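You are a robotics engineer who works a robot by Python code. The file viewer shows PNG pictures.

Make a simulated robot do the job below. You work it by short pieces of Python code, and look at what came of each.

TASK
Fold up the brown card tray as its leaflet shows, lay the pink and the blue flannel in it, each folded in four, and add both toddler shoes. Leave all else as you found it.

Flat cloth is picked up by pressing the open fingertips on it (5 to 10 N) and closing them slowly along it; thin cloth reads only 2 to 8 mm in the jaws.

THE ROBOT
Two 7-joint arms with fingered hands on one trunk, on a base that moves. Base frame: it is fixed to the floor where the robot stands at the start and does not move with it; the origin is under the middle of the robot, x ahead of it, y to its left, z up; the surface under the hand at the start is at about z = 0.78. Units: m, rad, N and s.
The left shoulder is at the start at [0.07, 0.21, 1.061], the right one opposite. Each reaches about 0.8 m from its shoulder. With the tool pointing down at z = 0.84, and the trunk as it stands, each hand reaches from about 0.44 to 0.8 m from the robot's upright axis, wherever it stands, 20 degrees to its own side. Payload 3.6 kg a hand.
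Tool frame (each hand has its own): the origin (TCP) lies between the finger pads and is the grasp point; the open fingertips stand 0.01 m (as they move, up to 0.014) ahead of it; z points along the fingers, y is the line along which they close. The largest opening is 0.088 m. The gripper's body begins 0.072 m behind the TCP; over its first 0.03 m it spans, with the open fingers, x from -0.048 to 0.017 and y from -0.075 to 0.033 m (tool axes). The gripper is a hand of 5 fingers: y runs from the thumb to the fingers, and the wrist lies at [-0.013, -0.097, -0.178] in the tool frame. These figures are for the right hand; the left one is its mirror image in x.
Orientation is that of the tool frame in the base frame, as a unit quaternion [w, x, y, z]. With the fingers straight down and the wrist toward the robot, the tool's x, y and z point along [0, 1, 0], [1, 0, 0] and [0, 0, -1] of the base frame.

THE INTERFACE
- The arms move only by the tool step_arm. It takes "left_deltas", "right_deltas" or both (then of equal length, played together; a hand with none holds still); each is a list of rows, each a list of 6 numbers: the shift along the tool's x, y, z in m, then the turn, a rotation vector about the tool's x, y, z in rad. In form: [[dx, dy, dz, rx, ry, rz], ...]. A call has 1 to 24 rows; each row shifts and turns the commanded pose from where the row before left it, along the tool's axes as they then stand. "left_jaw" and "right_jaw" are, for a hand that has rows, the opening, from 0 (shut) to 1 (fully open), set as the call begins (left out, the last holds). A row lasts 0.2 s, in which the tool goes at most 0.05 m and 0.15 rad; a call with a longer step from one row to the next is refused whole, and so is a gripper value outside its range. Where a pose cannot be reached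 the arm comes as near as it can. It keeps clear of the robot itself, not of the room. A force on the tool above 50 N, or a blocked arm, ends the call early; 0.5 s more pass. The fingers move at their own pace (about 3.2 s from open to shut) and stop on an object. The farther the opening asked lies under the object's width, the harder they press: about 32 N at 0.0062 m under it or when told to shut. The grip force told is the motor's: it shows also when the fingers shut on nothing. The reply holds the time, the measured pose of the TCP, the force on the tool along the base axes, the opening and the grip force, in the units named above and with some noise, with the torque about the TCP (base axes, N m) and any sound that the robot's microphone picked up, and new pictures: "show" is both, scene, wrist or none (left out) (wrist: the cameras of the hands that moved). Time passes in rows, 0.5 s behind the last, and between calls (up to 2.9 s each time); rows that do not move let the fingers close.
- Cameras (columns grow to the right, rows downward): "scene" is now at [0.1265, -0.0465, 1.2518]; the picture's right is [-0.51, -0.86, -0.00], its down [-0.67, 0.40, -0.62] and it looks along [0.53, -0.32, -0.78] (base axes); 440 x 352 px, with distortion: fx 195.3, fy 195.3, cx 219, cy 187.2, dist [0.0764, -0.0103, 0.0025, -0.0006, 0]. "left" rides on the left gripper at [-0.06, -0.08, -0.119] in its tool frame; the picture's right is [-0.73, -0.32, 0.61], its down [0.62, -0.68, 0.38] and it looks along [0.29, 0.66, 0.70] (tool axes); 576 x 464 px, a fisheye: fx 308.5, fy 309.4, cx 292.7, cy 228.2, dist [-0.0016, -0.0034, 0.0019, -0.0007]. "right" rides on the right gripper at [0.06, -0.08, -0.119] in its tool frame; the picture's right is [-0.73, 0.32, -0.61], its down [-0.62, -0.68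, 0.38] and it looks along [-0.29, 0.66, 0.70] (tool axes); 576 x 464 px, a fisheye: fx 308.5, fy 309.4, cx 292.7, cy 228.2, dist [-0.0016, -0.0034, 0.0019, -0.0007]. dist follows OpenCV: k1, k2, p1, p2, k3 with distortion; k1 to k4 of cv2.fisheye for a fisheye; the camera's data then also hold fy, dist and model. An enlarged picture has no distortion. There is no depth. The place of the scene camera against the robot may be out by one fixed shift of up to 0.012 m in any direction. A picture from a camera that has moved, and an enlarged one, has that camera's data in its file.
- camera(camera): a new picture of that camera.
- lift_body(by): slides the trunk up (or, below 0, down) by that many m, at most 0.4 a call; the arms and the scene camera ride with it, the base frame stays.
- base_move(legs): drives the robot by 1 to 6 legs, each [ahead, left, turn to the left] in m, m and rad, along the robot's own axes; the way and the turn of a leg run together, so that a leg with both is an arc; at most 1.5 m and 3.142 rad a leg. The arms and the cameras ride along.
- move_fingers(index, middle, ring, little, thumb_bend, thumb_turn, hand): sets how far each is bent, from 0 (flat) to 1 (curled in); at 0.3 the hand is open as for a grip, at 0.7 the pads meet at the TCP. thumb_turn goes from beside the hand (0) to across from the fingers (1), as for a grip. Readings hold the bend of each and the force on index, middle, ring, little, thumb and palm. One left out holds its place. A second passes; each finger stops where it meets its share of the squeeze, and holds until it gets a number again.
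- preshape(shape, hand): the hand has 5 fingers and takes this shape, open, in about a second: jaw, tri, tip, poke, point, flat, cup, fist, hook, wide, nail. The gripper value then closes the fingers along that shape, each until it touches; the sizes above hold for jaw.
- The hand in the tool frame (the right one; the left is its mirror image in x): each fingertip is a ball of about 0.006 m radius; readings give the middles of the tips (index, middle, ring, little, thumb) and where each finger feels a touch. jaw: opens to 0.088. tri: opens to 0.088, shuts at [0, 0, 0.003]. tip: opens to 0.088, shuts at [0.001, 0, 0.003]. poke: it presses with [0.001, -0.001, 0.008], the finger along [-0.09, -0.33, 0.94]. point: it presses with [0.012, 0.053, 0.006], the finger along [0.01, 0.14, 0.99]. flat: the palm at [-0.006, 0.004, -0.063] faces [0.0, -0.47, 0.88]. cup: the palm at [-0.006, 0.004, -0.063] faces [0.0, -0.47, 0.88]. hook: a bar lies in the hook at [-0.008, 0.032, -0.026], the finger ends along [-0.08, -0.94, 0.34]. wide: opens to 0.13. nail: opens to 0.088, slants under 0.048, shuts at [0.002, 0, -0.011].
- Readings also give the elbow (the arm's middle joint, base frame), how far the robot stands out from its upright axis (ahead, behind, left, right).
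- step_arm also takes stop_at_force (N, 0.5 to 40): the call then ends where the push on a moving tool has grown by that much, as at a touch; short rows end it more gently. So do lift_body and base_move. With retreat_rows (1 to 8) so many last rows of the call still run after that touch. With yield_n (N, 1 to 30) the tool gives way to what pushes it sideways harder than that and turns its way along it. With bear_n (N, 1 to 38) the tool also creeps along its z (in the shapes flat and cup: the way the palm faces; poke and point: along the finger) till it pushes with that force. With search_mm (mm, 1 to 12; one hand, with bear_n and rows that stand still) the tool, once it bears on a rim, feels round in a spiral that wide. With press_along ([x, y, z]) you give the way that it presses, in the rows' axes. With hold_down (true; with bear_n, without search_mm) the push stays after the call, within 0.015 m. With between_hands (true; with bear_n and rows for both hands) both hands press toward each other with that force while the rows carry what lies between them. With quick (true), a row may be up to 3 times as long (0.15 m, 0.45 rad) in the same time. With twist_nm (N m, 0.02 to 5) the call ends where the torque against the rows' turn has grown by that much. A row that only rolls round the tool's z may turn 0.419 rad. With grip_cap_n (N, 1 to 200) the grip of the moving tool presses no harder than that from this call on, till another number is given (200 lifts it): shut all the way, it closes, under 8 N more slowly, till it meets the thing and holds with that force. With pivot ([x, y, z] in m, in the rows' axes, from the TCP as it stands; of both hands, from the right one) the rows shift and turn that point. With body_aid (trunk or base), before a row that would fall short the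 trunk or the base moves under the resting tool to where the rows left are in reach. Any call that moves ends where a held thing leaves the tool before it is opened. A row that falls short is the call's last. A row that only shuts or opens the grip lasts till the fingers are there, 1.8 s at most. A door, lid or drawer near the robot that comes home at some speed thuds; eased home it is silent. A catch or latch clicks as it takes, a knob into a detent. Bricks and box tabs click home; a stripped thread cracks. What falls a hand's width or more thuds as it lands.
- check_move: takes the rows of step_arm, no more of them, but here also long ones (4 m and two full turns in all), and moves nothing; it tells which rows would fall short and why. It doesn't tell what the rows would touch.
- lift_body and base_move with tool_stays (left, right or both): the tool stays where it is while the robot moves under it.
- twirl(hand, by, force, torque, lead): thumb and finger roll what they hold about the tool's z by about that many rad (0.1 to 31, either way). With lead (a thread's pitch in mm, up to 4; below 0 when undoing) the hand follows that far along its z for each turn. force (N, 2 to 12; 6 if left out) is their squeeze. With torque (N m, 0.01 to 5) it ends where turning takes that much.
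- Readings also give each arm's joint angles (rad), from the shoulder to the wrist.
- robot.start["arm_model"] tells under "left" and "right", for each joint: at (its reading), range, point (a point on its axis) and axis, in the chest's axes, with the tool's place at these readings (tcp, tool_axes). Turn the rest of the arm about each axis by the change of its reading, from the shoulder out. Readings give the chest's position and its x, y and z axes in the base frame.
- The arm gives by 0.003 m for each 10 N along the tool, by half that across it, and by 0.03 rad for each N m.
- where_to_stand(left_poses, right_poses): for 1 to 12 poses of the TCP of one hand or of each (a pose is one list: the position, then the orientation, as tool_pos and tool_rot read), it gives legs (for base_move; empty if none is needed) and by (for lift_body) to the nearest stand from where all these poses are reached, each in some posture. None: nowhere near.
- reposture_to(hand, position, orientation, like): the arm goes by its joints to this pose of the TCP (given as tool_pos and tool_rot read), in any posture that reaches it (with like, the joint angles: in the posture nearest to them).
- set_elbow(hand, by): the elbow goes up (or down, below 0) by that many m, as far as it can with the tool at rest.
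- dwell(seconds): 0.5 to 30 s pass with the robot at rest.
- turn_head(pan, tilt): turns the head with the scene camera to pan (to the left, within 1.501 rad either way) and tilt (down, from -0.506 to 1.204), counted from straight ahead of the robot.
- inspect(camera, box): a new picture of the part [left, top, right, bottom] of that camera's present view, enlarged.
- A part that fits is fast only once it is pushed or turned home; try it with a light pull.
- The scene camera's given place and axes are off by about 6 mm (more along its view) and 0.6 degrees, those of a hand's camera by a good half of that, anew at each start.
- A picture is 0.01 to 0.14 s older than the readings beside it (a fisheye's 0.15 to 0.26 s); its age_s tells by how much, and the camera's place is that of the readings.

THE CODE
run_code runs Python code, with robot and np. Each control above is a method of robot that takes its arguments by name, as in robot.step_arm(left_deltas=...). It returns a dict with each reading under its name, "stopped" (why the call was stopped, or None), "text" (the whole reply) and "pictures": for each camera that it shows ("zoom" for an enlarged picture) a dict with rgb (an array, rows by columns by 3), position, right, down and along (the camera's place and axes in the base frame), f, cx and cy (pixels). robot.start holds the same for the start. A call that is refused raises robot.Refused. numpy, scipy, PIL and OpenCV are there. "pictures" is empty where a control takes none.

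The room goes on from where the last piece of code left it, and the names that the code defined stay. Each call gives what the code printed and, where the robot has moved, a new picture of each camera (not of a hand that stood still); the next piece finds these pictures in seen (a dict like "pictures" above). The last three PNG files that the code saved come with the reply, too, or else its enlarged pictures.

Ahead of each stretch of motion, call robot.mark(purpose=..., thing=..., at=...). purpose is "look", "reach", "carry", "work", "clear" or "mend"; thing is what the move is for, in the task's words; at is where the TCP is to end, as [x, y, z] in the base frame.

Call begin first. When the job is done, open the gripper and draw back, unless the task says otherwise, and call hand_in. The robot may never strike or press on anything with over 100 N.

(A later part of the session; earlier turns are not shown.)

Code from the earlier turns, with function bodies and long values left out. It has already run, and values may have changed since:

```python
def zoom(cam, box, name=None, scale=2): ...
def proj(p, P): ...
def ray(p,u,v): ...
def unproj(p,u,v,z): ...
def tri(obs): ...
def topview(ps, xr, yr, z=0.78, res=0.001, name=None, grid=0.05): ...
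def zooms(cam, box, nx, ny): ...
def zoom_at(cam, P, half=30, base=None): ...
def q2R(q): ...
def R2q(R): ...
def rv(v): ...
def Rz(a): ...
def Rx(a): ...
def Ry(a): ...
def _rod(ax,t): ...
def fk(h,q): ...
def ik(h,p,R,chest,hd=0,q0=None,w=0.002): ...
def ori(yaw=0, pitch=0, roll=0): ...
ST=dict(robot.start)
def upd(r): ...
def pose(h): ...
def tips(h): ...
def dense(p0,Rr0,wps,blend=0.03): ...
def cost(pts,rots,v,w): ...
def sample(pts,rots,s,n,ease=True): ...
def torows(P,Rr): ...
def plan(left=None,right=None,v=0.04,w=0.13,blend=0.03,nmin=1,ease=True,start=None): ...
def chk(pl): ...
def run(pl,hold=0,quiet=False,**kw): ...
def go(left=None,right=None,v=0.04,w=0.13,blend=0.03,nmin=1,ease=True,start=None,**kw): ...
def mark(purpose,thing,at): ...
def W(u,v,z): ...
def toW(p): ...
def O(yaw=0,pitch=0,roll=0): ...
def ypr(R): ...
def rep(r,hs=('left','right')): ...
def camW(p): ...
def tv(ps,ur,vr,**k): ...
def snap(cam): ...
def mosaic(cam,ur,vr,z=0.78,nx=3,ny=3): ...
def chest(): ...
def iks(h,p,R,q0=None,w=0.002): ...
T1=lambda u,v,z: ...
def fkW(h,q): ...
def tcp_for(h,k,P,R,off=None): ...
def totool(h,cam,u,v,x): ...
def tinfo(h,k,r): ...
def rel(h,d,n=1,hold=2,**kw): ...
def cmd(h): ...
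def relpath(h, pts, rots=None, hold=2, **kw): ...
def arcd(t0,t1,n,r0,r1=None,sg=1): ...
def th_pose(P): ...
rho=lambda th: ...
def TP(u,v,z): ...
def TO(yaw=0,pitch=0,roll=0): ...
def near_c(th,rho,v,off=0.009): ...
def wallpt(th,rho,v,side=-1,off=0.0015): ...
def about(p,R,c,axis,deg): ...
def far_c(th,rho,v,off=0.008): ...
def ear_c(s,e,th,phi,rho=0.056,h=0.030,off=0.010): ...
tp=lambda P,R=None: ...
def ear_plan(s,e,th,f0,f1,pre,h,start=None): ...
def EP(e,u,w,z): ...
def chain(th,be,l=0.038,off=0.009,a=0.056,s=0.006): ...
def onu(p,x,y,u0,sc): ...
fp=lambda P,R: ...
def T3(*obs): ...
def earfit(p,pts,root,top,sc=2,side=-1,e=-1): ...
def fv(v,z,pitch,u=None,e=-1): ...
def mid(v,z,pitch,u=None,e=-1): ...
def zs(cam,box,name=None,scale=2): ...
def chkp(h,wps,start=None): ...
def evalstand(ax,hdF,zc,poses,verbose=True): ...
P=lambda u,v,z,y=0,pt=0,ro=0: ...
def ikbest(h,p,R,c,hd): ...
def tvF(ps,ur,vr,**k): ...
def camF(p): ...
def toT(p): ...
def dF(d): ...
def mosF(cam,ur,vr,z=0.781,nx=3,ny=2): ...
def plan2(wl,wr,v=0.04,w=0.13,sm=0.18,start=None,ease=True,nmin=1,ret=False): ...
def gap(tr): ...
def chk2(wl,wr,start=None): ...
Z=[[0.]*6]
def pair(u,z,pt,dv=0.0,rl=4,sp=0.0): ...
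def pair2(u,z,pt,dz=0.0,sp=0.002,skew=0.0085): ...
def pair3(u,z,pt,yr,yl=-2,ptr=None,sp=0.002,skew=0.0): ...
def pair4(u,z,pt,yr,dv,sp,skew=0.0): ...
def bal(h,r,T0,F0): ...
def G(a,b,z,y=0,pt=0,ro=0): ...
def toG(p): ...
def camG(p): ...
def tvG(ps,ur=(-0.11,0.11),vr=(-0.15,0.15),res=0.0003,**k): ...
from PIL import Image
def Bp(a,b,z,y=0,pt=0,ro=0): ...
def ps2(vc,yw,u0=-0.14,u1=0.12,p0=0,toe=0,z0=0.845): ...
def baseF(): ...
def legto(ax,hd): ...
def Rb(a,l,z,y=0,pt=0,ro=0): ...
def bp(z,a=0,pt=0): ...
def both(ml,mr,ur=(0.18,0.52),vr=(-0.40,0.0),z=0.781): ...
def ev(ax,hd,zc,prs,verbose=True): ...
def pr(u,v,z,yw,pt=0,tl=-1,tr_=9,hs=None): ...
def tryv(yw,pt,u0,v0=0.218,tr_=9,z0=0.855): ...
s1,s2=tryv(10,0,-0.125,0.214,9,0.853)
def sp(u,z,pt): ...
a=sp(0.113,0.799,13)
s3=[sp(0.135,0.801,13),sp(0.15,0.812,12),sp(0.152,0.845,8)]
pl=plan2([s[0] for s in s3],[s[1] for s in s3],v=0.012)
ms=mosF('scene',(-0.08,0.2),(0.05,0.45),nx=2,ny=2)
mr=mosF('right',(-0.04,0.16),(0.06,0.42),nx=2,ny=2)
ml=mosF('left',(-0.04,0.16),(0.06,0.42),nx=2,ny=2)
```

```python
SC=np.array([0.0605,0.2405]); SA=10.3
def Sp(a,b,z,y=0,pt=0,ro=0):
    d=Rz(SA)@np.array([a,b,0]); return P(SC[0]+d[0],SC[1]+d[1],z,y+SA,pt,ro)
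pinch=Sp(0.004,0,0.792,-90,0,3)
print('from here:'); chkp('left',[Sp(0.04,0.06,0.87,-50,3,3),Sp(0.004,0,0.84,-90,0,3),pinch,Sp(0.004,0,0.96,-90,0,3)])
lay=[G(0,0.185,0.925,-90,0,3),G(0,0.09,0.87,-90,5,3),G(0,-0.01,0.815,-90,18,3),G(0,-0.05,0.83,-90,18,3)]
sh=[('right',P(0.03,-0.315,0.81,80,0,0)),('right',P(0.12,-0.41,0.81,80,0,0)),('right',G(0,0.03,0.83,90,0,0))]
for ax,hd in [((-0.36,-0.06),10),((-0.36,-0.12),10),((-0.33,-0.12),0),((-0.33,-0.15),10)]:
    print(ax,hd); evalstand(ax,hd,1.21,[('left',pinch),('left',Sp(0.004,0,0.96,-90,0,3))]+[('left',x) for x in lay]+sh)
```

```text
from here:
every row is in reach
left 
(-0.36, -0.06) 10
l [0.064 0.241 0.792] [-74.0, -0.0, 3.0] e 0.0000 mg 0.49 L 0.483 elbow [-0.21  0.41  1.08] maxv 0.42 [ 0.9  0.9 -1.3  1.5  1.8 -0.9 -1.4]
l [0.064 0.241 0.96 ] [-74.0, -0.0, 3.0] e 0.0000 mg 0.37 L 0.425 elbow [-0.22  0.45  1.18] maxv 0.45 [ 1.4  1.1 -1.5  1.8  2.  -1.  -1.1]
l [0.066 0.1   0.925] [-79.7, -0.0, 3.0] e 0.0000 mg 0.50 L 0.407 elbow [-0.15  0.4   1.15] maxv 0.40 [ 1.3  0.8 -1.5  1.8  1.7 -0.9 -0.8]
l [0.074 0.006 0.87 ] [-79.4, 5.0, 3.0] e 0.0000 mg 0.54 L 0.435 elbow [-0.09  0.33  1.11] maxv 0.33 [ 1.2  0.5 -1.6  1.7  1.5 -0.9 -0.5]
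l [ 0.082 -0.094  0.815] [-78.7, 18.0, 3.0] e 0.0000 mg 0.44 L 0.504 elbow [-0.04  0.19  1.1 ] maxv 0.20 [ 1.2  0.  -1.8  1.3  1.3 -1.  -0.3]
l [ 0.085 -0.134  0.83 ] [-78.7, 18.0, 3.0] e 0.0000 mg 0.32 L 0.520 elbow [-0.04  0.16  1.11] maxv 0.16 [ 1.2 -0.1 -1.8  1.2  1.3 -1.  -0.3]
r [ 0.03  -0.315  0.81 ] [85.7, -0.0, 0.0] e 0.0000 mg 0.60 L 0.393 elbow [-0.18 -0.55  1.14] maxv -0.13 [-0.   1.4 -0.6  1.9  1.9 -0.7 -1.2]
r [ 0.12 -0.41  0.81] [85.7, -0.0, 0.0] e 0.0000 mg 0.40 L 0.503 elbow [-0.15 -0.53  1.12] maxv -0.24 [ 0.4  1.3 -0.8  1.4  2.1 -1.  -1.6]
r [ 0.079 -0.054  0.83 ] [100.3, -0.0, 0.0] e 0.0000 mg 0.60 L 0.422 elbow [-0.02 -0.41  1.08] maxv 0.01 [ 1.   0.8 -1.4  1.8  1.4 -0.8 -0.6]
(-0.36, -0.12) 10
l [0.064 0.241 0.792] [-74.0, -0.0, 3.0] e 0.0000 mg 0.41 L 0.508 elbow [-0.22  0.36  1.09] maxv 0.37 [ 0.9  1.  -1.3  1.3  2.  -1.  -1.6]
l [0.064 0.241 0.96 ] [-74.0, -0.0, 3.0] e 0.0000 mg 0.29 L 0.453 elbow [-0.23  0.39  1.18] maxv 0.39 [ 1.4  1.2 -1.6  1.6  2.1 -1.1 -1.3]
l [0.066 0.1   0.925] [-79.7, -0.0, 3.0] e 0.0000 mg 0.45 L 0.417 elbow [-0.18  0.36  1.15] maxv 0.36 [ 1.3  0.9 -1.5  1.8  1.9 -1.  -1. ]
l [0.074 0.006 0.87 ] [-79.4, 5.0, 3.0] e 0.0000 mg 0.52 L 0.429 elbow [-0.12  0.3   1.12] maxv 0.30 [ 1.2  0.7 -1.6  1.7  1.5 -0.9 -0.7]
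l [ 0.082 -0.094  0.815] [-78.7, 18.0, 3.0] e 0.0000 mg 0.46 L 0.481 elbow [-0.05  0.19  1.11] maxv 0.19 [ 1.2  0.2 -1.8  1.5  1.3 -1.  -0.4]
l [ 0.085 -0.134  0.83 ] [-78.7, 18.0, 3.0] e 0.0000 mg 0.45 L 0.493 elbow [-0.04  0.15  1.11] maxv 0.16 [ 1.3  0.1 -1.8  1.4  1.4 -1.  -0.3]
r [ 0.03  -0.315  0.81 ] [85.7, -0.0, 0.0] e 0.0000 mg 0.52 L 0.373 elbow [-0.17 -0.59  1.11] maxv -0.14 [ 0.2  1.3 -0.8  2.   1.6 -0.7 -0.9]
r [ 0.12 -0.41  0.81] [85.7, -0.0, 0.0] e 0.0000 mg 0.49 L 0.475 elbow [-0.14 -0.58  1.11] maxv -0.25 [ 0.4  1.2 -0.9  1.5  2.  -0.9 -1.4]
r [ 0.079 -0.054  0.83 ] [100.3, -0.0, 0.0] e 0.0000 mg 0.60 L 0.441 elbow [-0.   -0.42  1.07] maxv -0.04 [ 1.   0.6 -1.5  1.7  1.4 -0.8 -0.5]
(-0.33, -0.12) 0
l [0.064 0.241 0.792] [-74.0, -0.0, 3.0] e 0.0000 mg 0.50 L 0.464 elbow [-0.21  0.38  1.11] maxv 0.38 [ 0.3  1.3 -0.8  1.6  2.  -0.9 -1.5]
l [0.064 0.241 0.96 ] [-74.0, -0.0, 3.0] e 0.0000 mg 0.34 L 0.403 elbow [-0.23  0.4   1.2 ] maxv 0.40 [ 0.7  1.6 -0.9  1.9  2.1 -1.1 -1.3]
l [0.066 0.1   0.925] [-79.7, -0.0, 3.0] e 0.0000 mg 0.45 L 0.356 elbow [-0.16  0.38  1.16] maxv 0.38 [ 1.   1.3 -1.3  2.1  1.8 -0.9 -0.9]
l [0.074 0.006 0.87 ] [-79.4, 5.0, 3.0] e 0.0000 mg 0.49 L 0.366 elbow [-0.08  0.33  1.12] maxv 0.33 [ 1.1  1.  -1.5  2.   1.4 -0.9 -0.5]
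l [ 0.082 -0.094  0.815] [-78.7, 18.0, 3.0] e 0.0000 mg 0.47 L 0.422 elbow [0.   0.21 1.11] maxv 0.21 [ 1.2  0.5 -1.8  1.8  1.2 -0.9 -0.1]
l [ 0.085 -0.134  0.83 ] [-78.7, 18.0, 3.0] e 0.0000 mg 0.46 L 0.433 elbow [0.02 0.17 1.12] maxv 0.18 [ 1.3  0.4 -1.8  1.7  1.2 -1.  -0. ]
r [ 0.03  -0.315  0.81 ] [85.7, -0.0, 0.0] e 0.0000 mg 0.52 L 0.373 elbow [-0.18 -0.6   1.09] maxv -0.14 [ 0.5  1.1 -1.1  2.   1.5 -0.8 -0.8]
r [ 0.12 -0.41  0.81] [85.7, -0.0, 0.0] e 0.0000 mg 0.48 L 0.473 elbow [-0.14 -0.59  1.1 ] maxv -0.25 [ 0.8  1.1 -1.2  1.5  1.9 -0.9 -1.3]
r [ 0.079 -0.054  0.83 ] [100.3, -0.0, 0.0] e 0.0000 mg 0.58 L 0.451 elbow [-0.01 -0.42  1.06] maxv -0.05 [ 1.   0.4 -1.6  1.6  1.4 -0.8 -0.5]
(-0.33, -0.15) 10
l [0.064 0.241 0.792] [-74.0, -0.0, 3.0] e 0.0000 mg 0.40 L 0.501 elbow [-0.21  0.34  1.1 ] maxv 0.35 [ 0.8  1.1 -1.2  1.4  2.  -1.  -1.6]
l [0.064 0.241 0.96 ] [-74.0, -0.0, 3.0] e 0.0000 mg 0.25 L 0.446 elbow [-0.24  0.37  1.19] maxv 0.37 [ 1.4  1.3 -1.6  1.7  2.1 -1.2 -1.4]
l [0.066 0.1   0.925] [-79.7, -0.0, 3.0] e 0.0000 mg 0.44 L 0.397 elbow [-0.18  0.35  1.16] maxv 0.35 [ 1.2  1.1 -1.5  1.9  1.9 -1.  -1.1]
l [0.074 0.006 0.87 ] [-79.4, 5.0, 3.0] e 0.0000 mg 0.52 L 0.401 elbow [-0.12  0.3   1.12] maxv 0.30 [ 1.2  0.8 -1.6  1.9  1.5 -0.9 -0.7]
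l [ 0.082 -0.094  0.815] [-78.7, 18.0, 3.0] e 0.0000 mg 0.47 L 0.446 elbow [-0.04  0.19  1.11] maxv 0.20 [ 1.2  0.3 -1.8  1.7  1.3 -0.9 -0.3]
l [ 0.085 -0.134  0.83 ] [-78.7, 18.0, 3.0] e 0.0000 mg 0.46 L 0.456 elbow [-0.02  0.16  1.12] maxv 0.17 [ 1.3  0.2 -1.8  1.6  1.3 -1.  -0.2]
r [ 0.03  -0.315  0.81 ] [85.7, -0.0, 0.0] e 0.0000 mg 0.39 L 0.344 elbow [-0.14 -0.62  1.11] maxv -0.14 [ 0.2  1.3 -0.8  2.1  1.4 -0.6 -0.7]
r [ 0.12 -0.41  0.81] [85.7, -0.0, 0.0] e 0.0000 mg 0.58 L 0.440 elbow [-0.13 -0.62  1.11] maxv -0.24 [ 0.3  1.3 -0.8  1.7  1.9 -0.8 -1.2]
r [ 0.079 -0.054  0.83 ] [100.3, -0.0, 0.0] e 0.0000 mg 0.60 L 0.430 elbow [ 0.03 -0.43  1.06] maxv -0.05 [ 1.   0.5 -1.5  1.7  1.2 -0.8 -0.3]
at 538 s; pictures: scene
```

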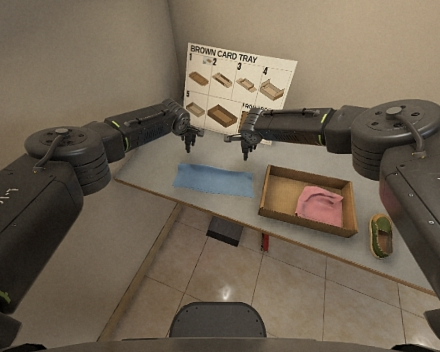

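```python
wl=[Sp(0.05,0.07,0.862,-42,4,3),Sp(0.006,0,0.85,-90,0,3)]
wr=[P(0.13,0.08,0.91,26,0,-2),Rb(0.47,-0.27,0.94,25,-5,0)]
q=chk2(wl,wr); pl,tr=plan2(wl,wr,ret=True); print(len(pl['left']),np.round(gap(tr),3),toT(wr[-1][0]))
if 'every row' in q['text']:
    mark('reach','blue flannel',Sp(0.004,0,0.79)[0])
    r=run(pl,left_jaw=0.53)
    print(toT(np.array(ST['left_elbow'])))
    r=upd(robot.base_move(legs=[legto((-0.36,-0.08),8)],tool_stays='left')); print(r['stopped'],baseF()); rep(r,('left','right'))
    print(toT(pose('left')[0]),toT(pose('right')[0]),ST['left_joint angles'])
    ms=mosF('scene',(-0.08,0.2),(0.05,0.45),nx=2,ny=2)
    tvF(ms,(-0.1,0.2),(0.03,0.47),res=0.0005,name='b.png',z=0.783,grid=0.05)
    ml=mosF('left',(-0.04,0.16),(0.06,0.42),nx=2,ny=2)
    tvF(ml,(-0.1,0.2),(0.03,0.47),res=0.0005,name='c.png',z=0.783,grid=0.05)
```

```text
every row is in reach
14 [0.035 0.043 0.06  0.078 0.097 0.117 0.139 0.164 0.175 0.181 0.188 0.196 0.204 0.213 0.218] [ 0.061  -0.0646  0.94  ]
t 542.4 stopped: None
  left W [0.4004 0.129  0.8505] ypr [-74.3, -0.2, 2.7] F [ 0.5 -0.4 -0.4] w 0.0454 g 0.0 ff [0.0, 0.0, 0.0, 0.1, 0.0, 0.0]
  right W [ 0.4263 -0.1767  0.9393] ypr [51.3, -5.1, 0.1] F [ 0.3 -0.   0.2] w 0.03 g 0.0 ff [0.0, 0.0, 0.0, 0.1, 0.0, 0.0]
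  >> left joints allow a turn about the tool's z of: [0.175, -0.698] | right joints allow a turn about the tool's z of: [2.443, -0.175]
[-0.2316  0.3829  1.1   ]
None (array([-0.3596, -0.0842]), np.float64(7.984337984382258))
t 546.4 stopped: None
  left W [0.4021 0.1252 0.8507] ypr [-74.4, 0.2, 3.1] F [ 0.7 -0.7 -0.3] w 0.0454 g 0.0 ff [0.0, 0.0, 0.0, 0.1, 0.0, 0.1]
  right W [ 0.5304 -0.3886  0.9398] ypr [38.7, -5.1, -0.0] F [ 0.3 -0.2 -0.2] w 0.03 g 0.1 ff [0.0, 0.1, 0.0, 0.0, 0.0, 0.0]
[0.0666 0.238  0.8507] [ 0.1433 -0.2859  0.9398] [0.984, 1.096, -1.361, 1.599, 1.93, -0.956, -1.33]
at 546 s; pictures: scene, right, left, b.png, c.png
```

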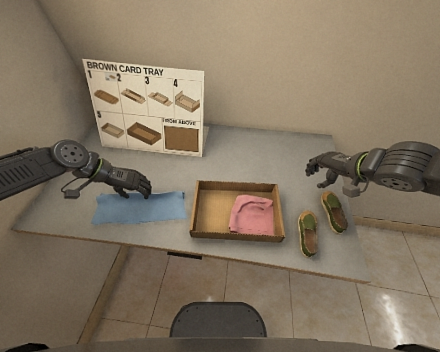

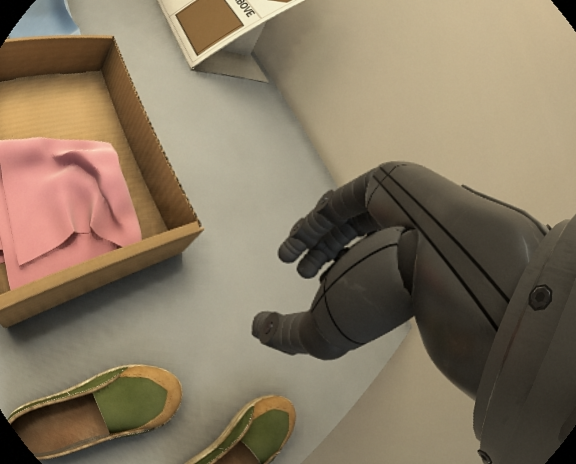

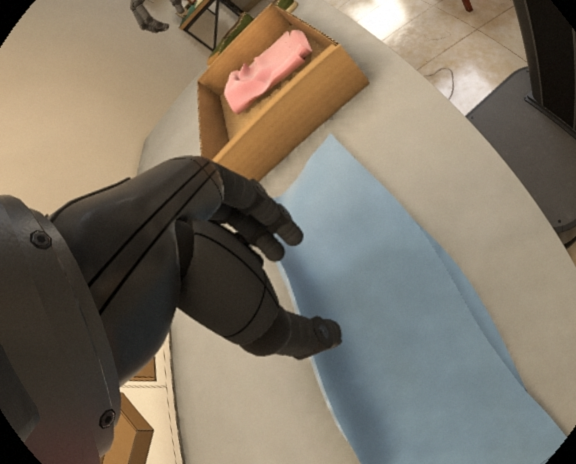

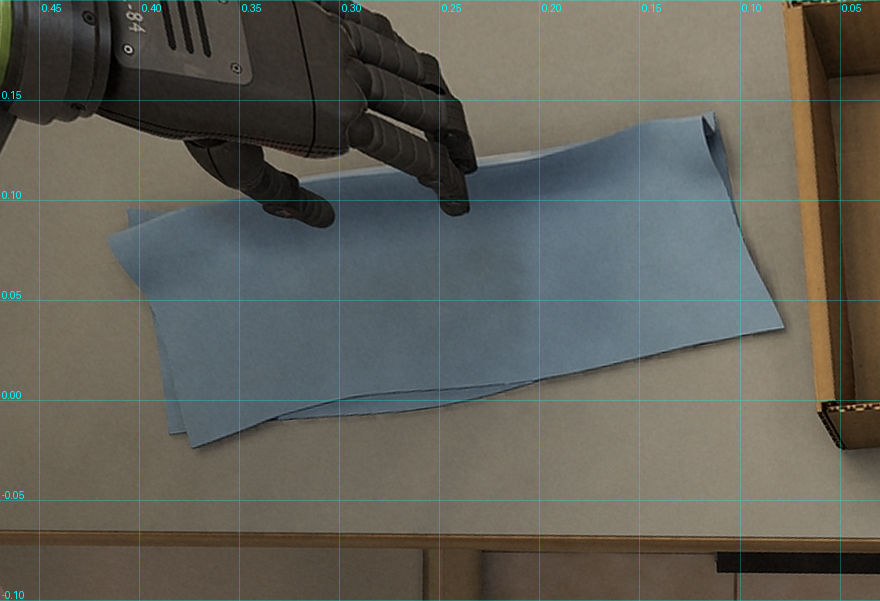

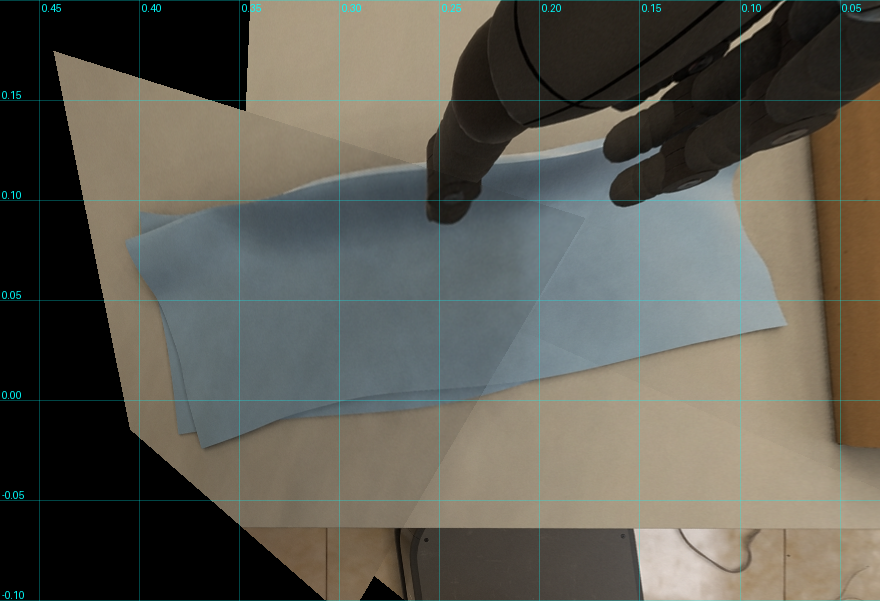

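```python
SC=np.array([0.063,0.241]); SA=11
PA=0.008
mark('reach','blue flannel',Sp(PA,0,0.79)[0])
r=go(left=[Sp(PA,0,0.805,-90,0,2.5)],v=0.02,left_jaw=0.52,hold=1,quiet=True)
T0=np.array(r['left_ft_torque']); F0=np.array(r['left_ft_force'])
r=go(left=[Sp(PA,0,0.7935,-90,0,2.5)],v=0.006,quiet=True)
r=run({'left':Z*5},bear_n=9); cy=bal('left',r,T0,F0); print(ST['left_fingertips'])
if abs(cy)<0.010:
    mark('work','blue flannel',Sp(PA,0,0.79)[0])
    r=run({'left':Z*7},bear_n=9,left_jaw=0.19); bal('left',r,T0,F0); print(ST['left_fingertips'])
ms=mosF('scene',(-0.08,0.2),(0.05,0.45),nx=2,ny=2)
tvF(ms,(-0.1,0.2),(0.03,0.47),res=0.0005,name='b.png',z=0.783,grid=0.05)
z=zs('left',[210,150,450,420],'a.png',2)
```

```text
t 550.8 stopped: None
  left W [0.4058 0.1295 0.7905] ypr [-73.4, -0.5, 2.7] F [-0.7  0.1  8.8] w 0.0458 g 0.0 ff [0.0, 0.0, 0.0, 0.0, 0.0, 0.0]
  >> left joints allow a turn about the tool's z of: [2.094, -0.524]
left F tool [-0.2 -1.1 -8.8] T tool [-0.109 -0.045  0.004] centre of pressure y 0.0123 x -0.0051 [0.7876 0.7879 0.792  0.8036 0.788 ]
[[-0.0044, 0.029, 0.003], [0.009, 0.0288, 0.0033], [0.0229, 0.0302, -0.0001], [0.0346, 0.0311, -0.0112], [-0.0001, -0.0303, 0.0022]]
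at 551 s; pictures: scene, left, b.png, a.png
```

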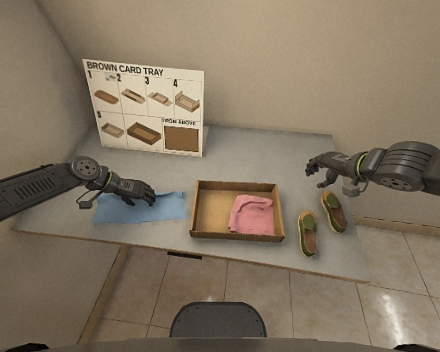

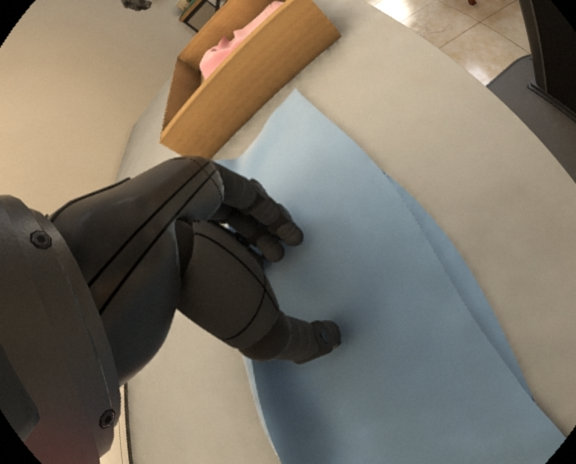

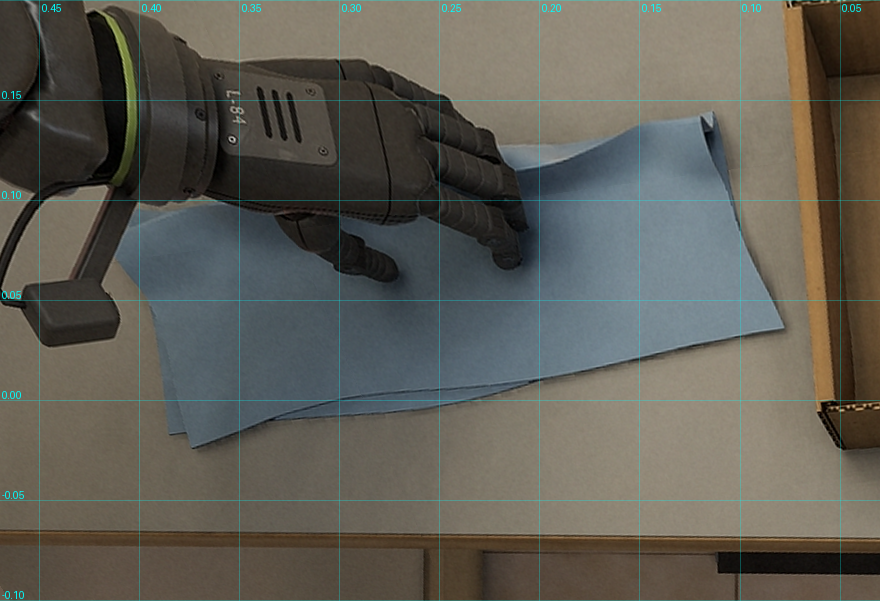

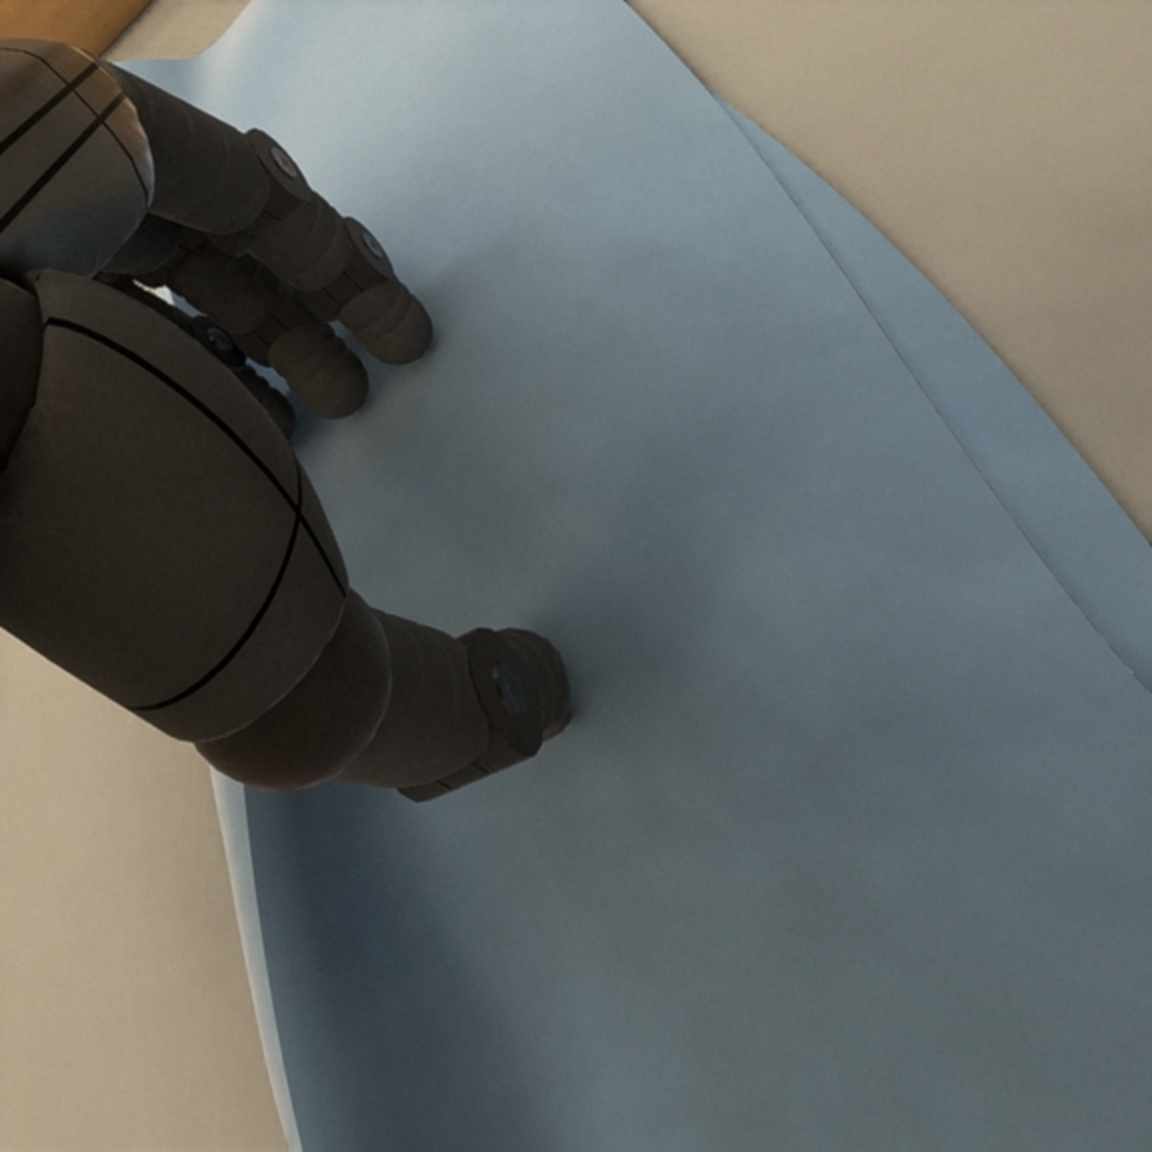

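```python
st={'left':cmd('left')}; zc=st['left'][0][2]
r=go(left=[Sp(PA,0,zc,-90,-0.7,2.5)],start=st,nmin=1,hold=2,bear_n=9); cy=bal('left',r,T0,F0)
if abs(cy)<0.010:
    mark('work','blue flannel',Sp(PA,0,0.79)[0])
    r=run({'left':Z*7},bear_n=9,left_jaw=0.19); bal('left',r,T0,F0); print(ST['left_fingertips'])
ms=mosF('scene',(-0.08,0.2),(0.05,0.45),nx=2,ny=2)
tvF(ms,(-0.1,0.2),(0.03,0.47),res=0.0005,name='b.png',z=0.783,grid=0.05)
z=zs('left',[210,150,450,420],'a.png',2)
```

```text
t 551.7 stopped: None
  left W [0.4057 0.1298 0.791 ] ypr [-73.4, -0.4, 2.7] F [-0.5 -0.2  7.3] w 0.0462 g 0.1 ff [0.0, 0.0, 0.1, 0.0, 0.1, 0.1]
  >> left joints allow a turn about the tool's z of: [2.094, -0.524]
left F tool [-0.2 -0.8 -7.3] T tool [ 0.012 -0.019 -0.02 ] centre of pressure y -0.0016 x -0.0027 [0.7877 0.7883 0.7924 0.8041 0.7871]
t 555.2 stopped: None
  left W [0.4069 0.1284 0.7904] ypr [-72.9, -0.4, 2.6] F [-0.3 -2.   9.5] w 0.0074 g 0.6 ff [0.1, 0.1, 0.1, 0.0, 0.0, 0.1]
  >> left joints allow a turn about the tool's z of: [2.094, -0.524]
left F tool [-0.5  1.  -9.5] T tool [-0.108 -0.035 -0.005] centre of pressure y 0.0114 x -0.0037 [0.7875 0.7883 0.792  0.8015 0.7881]
[[-0.0048, 0.0082, 0.0027], [0.0093, 0.0081, 0.0026], [0.0227, 0.0042, -0.0005], [0.0353, 0.0043, -0.0095], [0.0004, -0.0087, 0.0023]]
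at 555 s; pictures: scene, left, b.png, a.png
```

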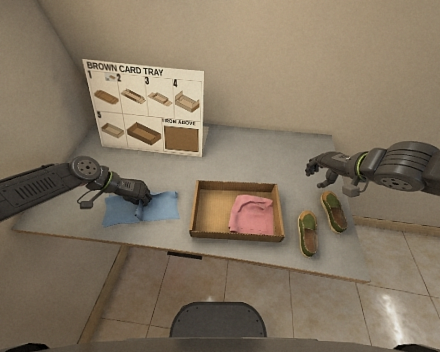

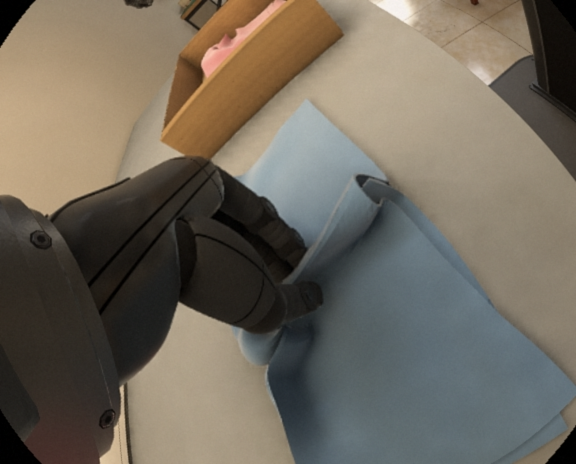

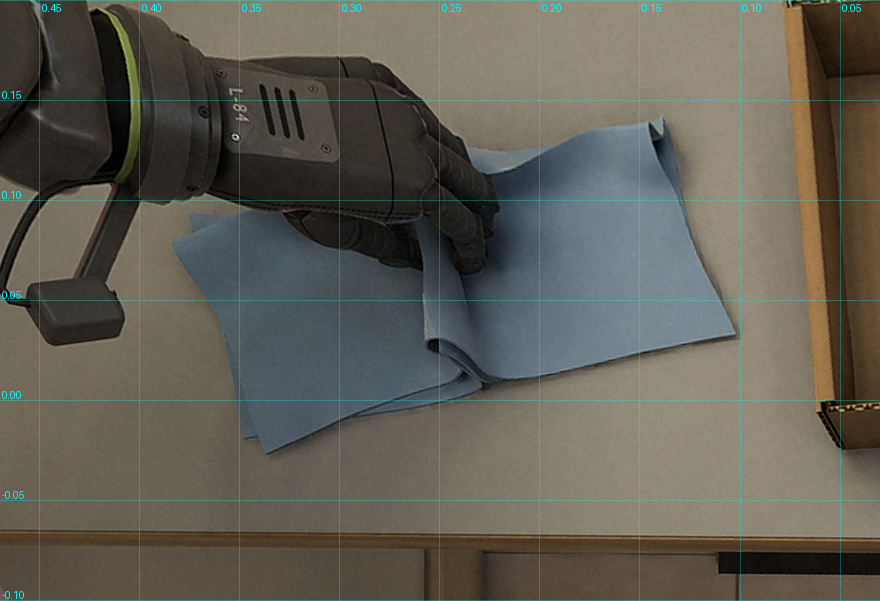

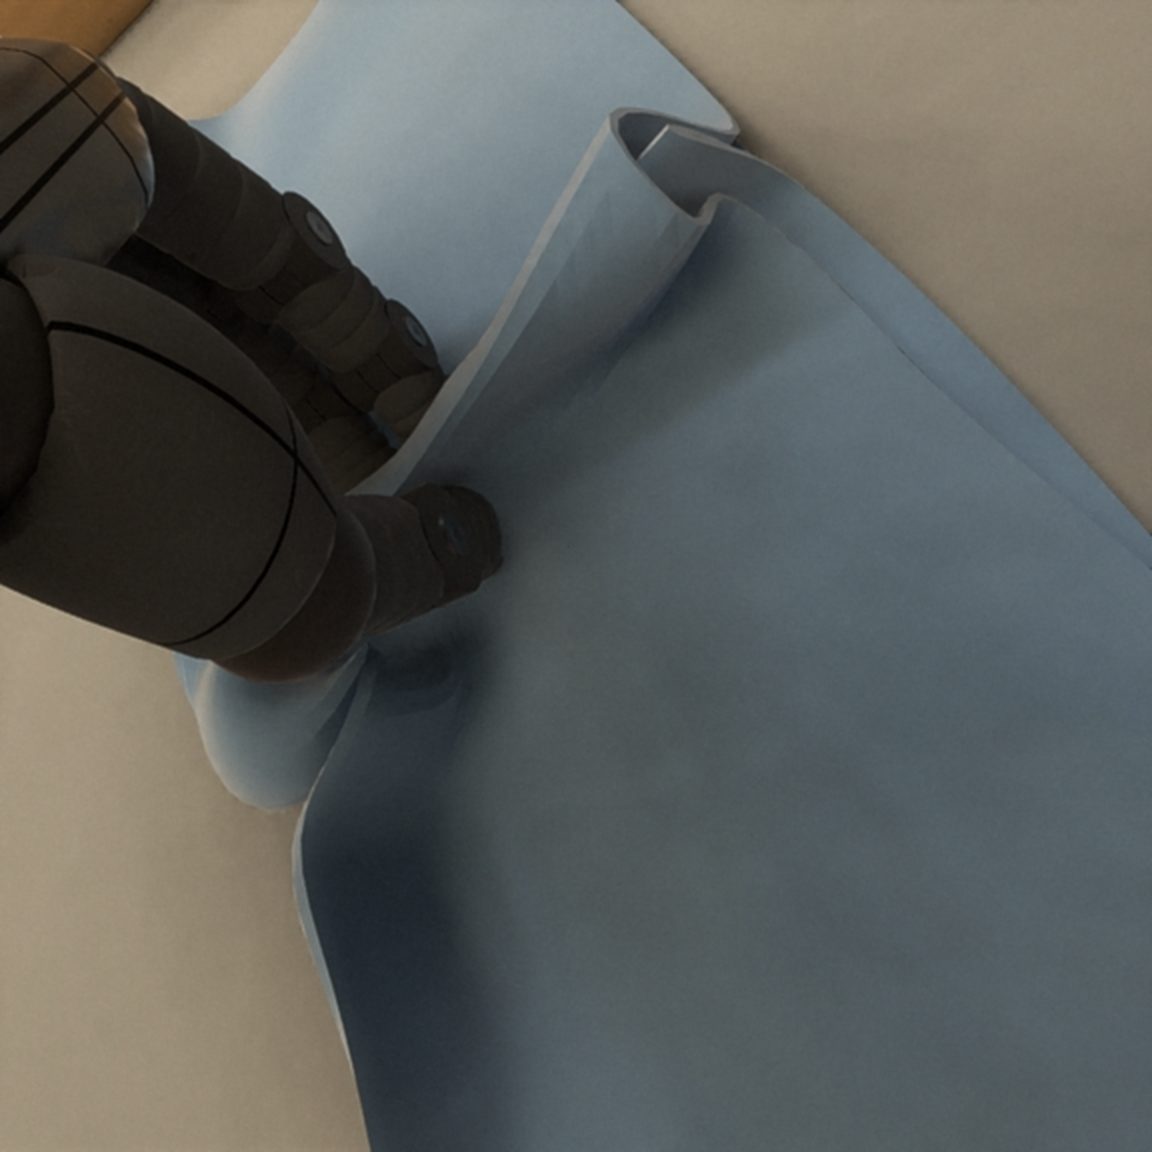

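```python
r=run({'left':Z*5},bear_n=5,left_jaw=0.0); print(ST['left_fingertips'],ST['left_bend'])
tp_=np.array(ST['left_fingertips'])
if tp_[4,1]<tp_[0,1]-0.006:
    st={'left':cmd('left')}
    wps=[Sp(PA,0,0.85,-90,0,2.5),Sp(PA,-0.005,0.94,-91,0,1),G(0.005,0.22,0.95,-90,0,0)]
    chkp('left',wps)
    mark('carry','blue flannel',wps[-1][0])
    r=go(left=wps,start=st,v=0.025,hold=2)
    zs('scene',[110,160,240,264],'a.png',2)
    z2=zoom_at('right',pose('left')[0]-np.array([0,0,0.06]),half=60); Image.fromarray(z2['rgb']).resize((1000,int(1000*z2['rgb'].shape[0]/z2['rgb'].shape[1]))).save('b.png')
    print(toT(pose('left')[0]))
```

```text
t 557.0 stopped: None
  left W [0.4061 0.1294 0.7909] ypr [-72.9, -0.4, 2.6] F [ 0.2 -1.1  6. ] w 0.001 g 31.8 ff [0.0, 0.1, 0.0, 0.1, 0.1, 0.1]
  >> left joints allow a turn about the tool's z of: [2.094, -0.524]
[[-0.006, 0.0067, 0.004], [0.0091, 0.0048, 0.0028], [0.0229, 0.0019, 0.0011], [0.0363, 0.002, -0.01], [-0.0012, -0.0057, 0.0012]] [0.69, 0.7, 0.71, 0.72, 0.68, 1.0]
every row is in reach
left 
t 560.0 stopped: None
  left W [0.4141 0.0232 0.9498] ypr [-79.8, 0.1, -0.2] F [ 0.1 -0.4 -0.3] w 0.0 g 32.3 ff [0.0, 0.1, 0.1, 0.1, 0.1, 0.1]
  >> left joints allow a turn about the tool's z of: [1.396, -3.491]
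[0.0684 0.1354 0.9498]
at 561 s; pictures: scene, left, a.png, b.png
```

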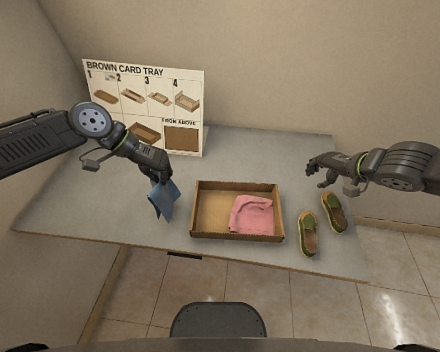

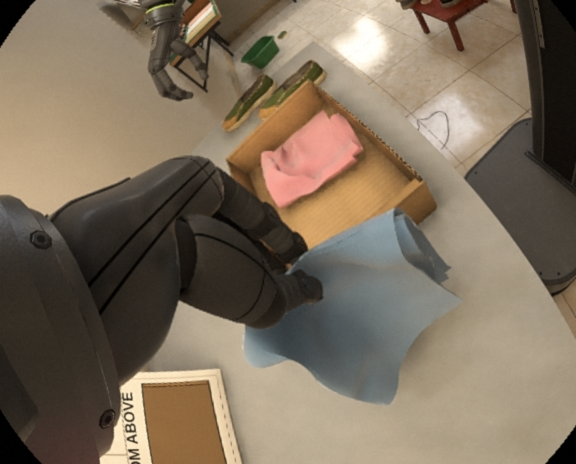

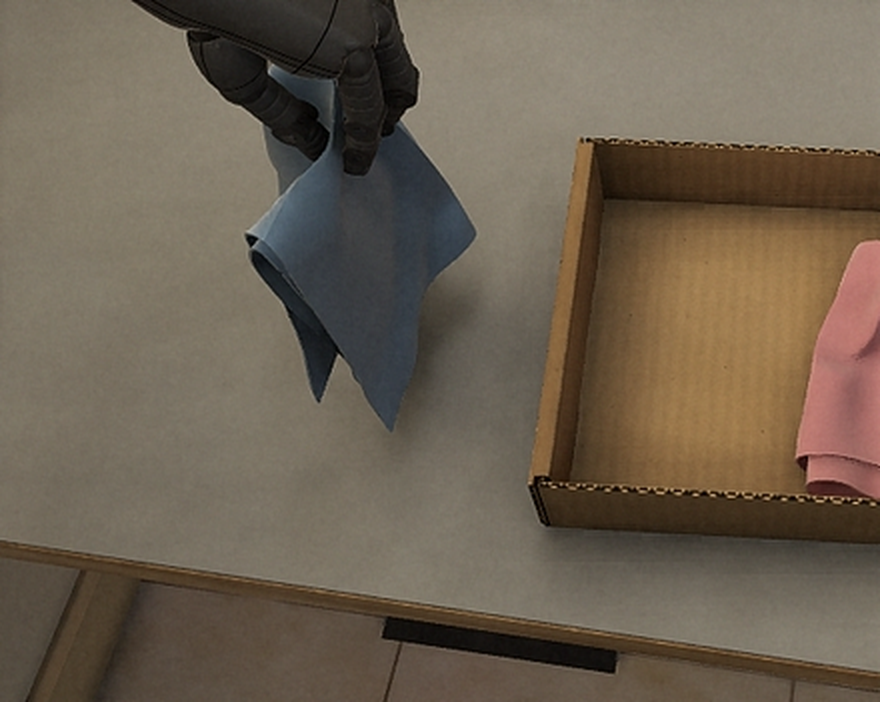

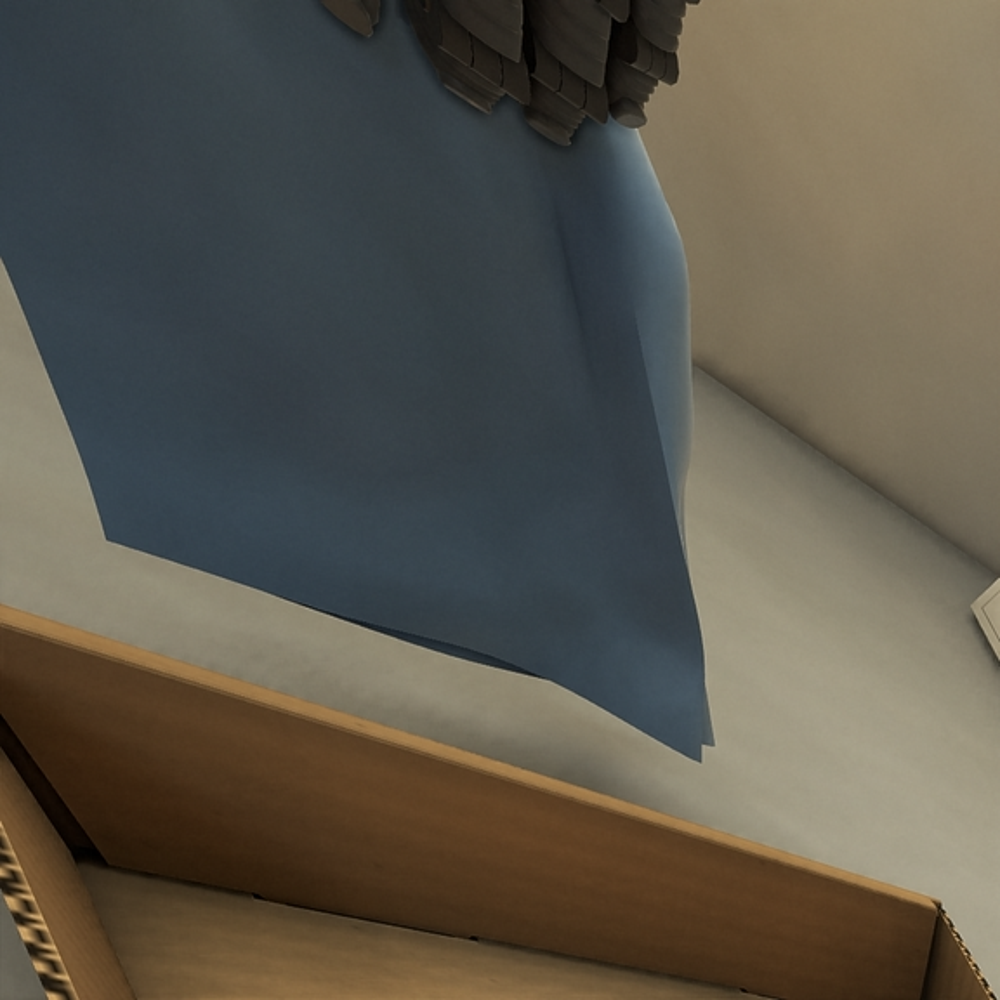

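```python
zsn=zs('scene',[110,160,240,264]); print(zsn['rgb'].shape,z2['rgb'].shape)
k=z2['rgb'].shape[1]/1000
for nm,a,b in [('near',(391,431),(106,540)),('far',(476,235),(703,760))]:
    X,e=tri([(zsn,a[0]/2,a[1]/2),(z2,b[0]*k,b[1]*k)]); print(nm,np.round(toG(X),4),e)
lc=snap('left'); Image.fromarray(lc['rgb']).resize((1152,928)).save('a.png')
zl=zs('left',[230,180,480,430],'b.png',2)
print(toG(pose('left')[0]))
```

```text
(351, 440, 3) (576, 576, 3)
near [-0.0655  0.213   0.8178] [0.0002866671518386822, 0.000286667151838686]
far [0.0359 0.1876 0.8313] [0.0013492253649431294, 0.00134922536494335]
[0.005  0.2197 0.9498]
at 562 s; pictures: a.png, b.png
```

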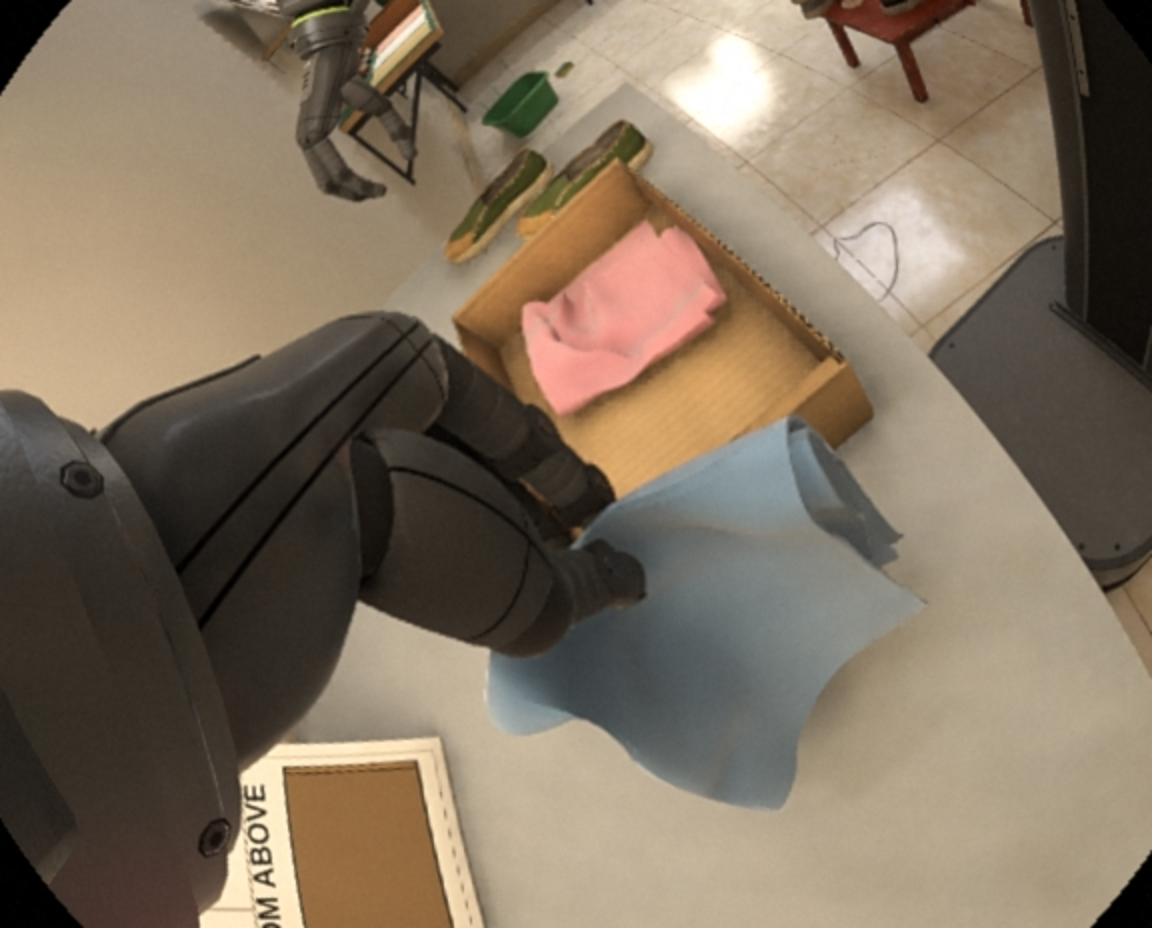

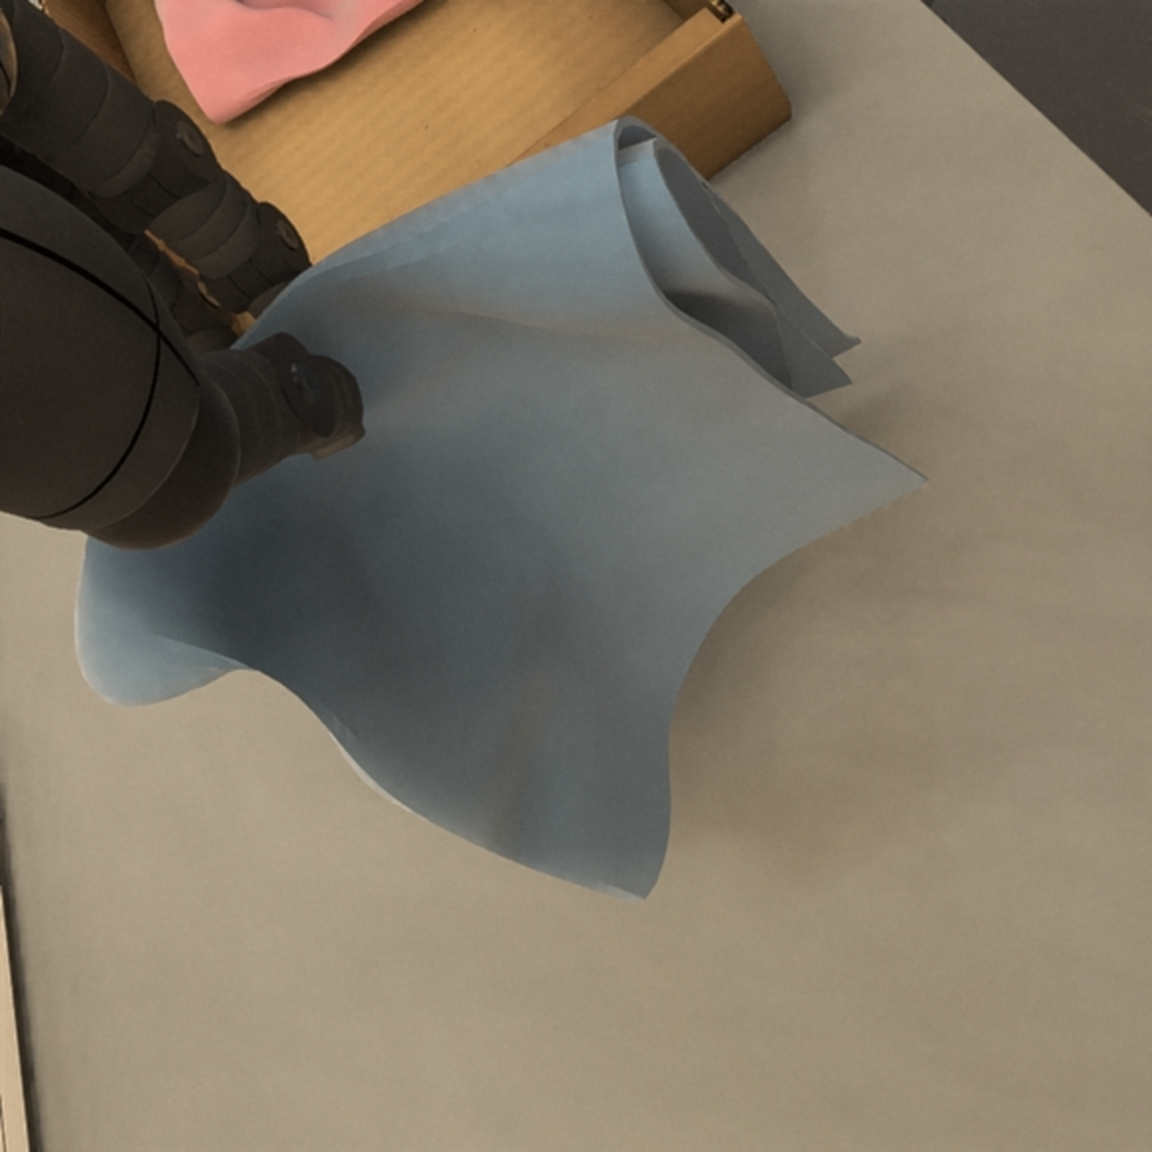

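```python
zp=zs('scene',[220,185,290,241],'a.png',2)
zr=zs('right',[0,120,160,300],'b.png',2)
zl=zs('left',[245,100,375,215],'c.png',2)
```

```text
at 562 s; pictures: a.png, b.png, c.png
```

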